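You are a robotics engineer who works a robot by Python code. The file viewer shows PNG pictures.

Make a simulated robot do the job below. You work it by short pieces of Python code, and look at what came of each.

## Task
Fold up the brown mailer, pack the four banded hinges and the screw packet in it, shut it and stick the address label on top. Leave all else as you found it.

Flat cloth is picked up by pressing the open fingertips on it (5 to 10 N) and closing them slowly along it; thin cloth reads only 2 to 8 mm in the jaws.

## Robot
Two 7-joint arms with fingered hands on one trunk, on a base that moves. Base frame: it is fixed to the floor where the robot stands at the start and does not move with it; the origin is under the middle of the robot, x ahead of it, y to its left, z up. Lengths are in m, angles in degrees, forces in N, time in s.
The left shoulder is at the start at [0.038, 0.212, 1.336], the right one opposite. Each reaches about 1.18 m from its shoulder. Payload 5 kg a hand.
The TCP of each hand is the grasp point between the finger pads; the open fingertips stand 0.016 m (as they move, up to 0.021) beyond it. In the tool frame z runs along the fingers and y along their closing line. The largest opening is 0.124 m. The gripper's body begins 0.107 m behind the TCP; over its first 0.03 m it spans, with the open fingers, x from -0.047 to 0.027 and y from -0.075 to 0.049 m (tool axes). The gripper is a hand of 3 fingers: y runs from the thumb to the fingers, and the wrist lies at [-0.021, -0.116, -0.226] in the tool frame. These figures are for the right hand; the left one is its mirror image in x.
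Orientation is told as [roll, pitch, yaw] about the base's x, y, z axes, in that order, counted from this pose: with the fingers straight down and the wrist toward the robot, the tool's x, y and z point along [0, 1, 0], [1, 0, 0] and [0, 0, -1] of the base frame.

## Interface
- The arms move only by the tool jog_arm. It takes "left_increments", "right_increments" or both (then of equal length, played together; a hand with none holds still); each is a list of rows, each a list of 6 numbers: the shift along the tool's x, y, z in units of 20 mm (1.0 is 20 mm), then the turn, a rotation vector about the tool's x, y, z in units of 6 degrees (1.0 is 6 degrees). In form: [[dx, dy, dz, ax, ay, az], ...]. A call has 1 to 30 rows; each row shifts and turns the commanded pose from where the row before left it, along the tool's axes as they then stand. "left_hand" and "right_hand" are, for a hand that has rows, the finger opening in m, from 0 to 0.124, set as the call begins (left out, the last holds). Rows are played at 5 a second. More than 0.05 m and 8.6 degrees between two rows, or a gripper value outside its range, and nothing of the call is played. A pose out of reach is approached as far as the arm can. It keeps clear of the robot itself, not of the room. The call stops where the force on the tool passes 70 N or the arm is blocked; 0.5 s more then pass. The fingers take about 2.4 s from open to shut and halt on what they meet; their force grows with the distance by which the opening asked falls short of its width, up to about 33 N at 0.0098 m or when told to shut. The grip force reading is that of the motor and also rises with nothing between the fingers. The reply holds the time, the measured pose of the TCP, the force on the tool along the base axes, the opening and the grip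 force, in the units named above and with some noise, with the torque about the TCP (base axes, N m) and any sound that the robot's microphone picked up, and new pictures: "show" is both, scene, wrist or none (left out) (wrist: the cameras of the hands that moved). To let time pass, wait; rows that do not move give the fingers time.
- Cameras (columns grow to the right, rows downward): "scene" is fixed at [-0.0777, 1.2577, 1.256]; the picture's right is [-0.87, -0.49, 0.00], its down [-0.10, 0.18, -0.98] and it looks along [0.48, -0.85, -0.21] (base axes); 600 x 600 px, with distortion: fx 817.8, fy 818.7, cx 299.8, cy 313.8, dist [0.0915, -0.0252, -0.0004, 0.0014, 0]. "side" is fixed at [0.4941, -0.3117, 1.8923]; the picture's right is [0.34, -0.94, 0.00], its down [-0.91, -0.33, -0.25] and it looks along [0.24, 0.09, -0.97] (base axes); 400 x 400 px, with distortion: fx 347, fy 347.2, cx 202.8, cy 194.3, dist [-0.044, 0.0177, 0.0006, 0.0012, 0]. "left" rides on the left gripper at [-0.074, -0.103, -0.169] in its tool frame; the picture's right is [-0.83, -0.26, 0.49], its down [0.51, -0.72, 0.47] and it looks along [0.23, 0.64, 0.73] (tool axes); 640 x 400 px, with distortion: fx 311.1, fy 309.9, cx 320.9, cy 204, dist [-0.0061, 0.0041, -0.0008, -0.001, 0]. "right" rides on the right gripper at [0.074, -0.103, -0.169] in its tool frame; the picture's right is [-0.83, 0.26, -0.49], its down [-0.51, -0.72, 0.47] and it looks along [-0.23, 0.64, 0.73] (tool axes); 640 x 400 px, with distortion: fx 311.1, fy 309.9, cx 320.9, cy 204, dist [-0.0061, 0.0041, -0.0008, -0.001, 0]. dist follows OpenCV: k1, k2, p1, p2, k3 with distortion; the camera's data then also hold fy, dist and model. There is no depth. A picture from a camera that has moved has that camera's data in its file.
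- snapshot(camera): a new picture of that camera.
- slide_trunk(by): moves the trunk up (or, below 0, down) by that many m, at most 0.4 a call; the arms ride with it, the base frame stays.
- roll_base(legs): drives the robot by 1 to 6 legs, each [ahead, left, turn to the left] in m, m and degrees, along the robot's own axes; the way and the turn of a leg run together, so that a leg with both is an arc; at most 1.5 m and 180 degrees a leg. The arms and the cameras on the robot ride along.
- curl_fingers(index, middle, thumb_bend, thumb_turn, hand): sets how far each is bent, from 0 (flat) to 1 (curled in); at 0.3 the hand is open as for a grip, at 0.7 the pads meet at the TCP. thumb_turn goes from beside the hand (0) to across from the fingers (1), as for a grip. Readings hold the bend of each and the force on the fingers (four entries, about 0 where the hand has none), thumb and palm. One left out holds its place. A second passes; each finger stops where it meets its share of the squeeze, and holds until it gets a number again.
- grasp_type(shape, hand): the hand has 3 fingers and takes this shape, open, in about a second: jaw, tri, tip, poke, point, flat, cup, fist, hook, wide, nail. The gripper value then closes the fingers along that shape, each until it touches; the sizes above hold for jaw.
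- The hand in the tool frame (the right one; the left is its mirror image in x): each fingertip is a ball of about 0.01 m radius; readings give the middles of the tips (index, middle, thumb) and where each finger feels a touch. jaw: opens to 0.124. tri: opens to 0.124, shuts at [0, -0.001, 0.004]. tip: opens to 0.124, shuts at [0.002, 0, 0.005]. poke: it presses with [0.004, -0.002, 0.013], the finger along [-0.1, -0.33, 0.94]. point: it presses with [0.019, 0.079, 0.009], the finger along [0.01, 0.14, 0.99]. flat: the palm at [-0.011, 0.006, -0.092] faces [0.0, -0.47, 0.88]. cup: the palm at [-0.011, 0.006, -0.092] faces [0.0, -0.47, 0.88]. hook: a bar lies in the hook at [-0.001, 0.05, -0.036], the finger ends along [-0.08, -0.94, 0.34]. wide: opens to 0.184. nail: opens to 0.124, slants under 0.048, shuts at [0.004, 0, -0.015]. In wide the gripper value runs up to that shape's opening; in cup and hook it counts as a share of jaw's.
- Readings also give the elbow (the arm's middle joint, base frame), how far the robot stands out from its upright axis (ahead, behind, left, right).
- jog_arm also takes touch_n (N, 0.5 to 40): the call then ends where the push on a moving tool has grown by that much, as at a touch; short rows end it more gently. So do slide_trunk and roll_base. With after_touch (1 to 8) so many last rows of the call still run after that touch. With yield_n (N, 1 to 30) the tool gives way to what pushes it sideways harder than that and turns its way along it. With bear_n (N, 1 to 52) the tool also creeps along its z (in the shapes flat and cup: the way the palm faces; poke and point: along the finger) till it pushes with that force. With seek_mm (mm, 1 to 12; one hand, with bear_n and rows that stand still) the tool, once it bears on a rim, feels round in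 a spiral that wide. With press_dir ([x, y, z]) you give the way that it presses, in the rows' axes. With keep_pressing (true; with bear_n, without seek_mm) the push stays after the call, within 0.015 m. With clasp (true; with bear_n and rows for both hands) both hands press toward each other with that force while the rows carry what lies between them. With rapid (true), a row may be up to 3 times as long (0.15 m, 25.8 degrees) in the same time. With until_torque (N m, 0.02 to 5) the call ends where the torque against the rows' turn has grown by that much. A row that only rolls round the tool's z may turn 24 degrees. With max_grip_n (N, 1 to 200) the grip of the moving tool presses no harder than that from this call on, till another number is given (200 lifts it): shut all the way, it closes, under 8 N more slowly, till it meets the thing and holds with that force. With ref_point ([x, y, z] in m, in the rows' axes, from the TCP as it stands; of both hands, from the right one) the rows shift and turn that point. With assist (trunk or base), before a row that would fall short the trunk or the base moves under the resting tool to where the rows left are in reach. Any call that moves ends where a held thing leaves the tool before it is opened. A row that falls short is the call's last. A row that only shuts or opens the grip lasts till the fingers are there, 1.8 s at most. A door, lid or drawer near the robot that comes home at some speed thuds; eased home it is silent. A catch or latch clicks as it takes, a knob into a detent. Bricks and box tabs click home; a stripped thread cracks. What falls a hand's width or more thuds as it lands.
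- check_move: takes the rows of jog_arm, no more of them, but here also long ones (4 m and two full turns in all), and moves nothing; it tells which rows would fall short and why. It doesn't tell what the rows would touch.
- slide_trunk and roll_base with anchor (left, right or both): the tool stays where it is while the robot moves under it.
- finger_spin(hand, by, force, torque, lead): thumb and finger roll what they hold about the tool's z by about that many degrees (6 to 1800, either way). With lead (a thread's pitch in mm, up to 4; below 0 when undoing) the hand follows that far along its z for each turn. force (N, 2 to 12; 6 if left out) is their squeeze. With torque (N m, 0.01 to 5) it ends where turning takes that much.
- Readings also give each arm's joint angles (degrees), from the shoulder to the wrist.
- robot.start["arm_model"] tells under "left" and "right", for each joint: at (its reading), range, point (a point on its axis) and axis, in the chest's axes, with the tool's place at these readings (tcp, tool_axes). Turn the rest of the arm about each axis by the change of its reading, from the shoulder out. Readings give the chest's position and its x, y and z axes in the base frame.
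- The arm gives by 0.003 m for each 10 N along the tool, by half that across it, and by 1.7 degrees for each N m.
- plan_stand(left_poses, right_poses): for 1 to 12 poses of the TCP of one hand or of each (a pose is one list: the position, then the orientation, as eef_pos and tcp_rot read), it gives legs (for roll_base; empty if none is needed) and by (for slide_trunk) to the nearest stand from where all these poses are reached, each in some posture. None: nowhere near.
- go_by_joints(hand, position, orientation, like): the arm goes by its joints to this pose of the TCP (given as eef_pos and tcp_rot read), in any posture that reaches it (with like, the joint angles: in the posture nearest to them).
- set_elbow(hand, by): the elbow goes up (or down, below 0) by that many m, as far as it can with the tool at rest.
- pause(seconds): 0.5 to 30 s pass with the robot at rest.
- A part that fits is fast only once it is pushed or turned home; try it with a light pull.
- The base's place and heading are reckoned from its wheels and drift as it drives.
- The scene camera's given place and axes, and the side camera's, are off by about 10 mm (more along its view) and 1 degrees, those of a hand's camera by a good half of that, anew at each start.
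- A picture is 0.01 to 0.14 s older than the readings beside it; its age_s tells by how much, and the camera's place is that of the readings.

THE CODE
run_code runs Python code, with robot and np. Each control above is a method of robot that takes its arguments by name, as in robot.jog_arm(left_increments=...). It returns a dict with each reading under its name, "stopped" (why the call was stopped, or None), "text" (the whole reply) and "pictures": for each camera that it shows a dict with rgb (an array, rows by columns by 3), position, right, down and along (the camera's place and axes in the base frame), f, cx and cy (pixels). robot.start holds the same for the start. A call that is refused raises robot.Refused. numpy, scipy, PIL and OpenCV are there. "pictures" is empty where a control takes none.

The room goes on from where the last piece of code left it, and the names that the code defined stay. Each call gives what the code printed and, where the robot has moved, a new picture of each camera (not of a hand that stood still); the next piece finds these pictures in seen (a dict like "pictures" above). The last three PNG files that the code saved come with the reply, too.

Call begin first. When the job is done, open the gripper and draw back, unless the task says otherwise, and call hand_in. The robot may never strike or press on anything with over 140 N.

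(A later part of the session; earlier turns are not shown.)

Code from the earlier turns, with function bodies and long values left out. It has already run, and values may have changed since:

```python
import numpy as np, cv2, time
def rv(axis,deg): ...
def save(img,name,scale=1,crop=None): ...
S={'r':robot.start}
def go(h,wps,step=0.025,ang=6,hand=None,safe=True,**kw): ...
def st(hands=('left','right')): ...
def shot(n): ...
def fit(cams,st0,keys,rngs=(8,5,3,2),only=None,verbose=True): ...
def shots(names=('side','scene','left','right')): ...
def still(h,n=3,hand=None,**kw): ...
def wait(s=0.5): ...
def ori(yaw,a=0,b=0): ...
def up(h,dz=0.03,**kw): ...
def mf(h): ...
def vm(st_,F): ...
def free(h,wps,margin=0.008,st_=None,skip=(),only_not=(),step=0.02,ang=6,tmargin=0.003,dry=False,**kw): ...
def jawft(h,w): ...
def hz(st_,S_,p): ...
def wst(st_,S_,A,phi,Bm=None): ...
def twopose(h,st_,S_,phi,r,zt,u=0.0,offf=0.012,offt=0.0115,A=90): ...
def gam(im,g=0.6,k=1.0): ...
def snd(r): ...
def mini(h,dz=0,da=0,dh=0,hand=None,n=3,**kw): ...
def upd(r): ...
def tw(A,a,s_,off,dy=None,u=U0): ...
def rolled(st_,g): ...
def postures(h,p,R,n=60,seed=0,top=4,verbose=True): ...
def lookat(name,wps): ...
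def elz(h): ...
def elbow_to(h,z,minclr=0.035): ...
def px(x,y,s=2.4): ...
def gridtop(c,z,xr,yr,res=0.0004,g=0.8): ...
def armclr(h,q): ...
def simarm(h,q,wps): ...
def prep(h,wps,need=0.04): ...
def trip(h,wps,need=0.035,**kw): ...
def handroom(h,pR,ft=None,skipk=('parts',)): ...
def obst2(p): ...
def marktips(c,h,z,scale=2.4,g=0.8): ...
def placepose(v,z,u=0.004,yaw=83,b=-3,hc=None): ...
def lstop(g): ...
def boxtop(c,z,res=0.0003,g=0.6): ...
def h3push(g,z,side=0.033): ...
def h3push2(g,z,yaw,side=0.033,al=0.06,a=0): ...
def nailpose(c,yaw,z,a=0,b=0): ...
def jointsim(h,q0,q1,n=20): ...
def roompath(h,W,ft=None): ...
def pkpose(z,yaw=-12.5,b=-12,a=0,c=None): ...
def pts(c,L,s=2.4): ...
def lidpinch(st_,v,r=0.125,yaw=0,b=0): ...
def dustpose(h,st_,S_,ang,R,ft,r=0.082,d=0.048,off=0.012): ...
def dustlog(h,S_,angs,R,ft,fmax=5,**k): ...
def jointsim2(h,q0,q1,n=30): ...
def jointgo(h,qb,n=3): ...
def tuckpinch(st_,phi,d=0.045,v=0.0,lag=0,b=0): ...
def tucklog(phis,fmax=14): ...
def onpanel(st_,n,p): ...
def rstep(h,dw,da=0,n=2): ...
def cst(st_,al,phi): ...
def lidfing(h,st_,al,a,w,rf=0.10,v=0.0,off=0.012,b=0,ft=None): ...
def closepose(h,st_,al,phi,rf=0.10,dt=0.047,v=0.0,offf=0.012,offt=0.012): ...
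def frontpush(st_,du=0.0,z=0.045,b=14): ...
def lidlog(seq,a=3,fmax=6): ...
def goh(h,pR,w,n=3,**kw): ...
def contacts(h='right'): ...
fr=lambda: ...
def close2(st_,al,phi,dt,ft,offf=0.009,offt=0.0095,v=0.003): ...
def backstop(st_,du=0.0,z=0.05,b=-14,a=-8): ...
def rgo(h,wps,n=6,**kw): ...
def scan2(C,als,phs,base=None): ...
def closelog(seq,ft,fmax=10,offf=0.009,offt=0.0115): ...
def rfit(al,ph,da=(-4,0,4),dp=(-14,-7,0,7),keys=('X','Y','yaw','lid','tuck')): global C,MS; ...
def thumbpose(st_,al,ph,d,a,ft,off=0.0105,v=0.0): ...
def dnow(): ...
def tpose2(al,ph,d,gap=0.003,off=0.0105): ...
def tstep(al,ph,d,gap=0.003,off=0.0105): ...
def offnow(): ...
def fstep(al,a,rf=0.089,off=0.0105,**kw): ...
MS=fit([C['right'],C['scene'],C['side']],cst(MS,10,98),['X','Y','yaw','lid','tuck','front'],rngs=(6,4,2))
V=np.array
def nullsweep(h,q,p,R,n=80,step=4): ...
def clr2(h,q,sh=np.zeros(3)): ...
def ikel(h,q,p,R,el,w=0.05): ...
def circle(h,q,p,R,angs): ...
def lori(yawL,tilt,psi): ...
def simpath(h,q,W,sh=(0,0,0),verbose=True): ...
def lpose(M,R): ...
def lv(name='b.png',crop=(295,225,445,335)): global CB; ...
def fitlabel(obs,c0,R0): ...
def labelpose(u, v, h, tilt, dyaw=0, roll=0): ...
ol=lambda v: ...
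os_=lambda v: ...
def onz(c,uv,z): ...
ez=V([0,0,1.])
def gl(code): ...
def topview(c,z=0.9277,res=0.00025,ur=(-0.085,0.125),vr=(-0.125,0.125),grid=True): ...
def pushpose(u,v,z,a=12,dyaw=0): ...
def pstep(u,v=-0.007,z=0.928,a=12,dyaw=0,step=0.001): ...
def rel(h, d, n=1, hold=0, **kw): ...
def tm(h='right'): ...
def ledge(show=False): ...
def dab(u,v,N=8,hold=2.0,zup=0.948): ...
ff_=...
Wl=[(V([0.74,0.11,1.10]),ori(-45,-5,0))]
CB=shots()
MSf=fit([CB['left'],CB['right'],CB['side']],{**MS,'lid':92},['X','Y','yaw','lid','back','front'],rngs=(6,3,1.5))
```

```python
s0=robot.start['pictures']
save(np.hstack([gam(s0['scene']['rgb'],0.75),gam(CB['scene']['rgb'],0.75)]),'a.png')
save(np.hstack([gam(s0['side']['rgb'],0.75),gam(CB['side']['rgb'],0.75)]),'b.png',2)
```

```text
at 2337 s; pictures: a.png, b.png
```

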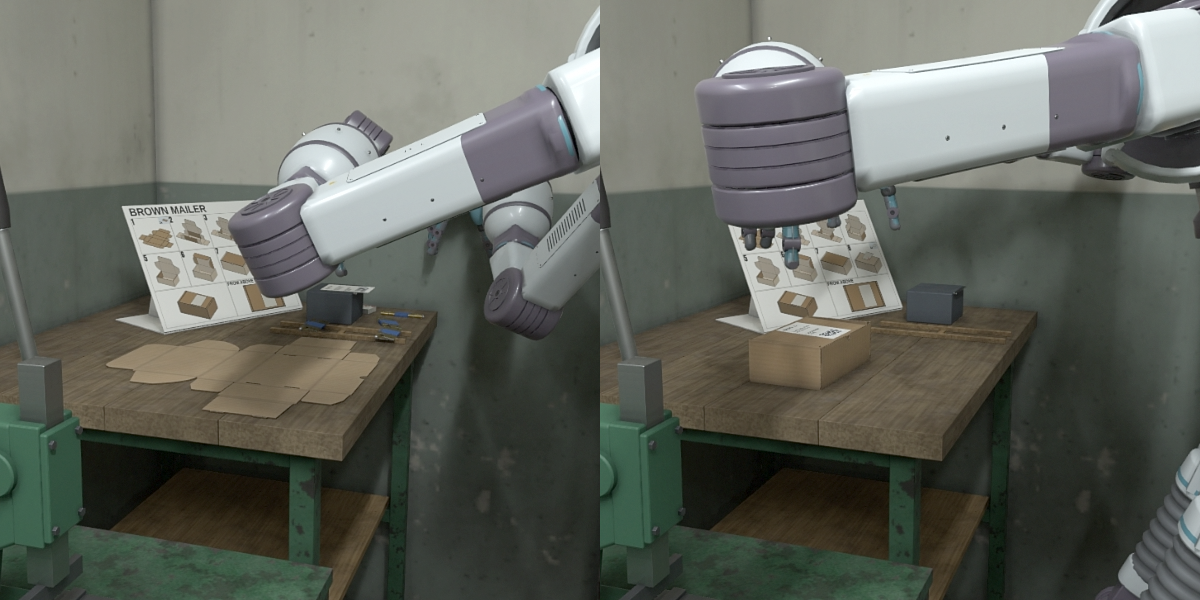

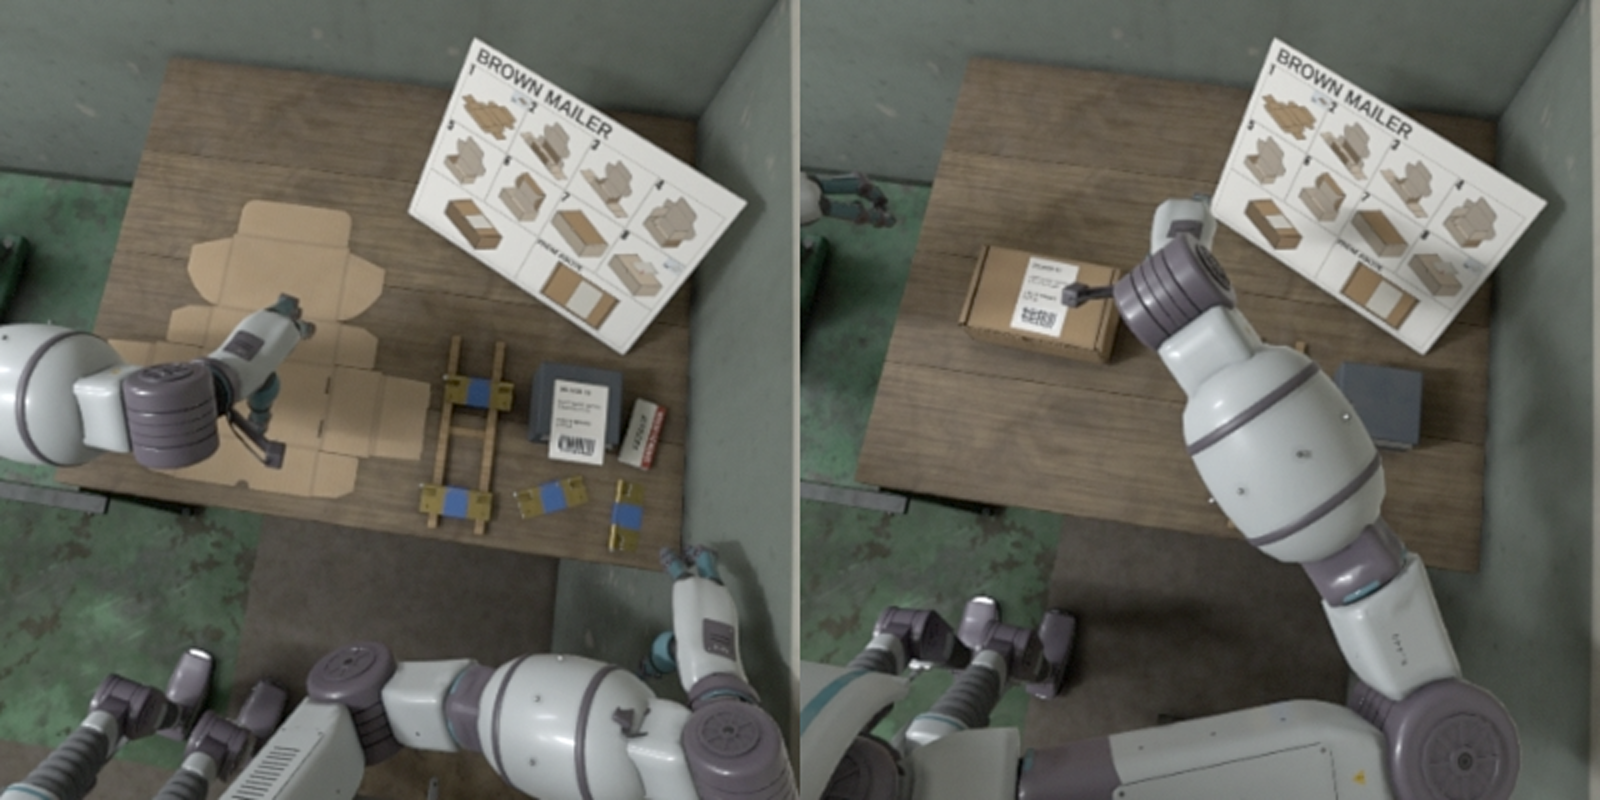

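Request:
hand_in()

```text
Handed in.
```

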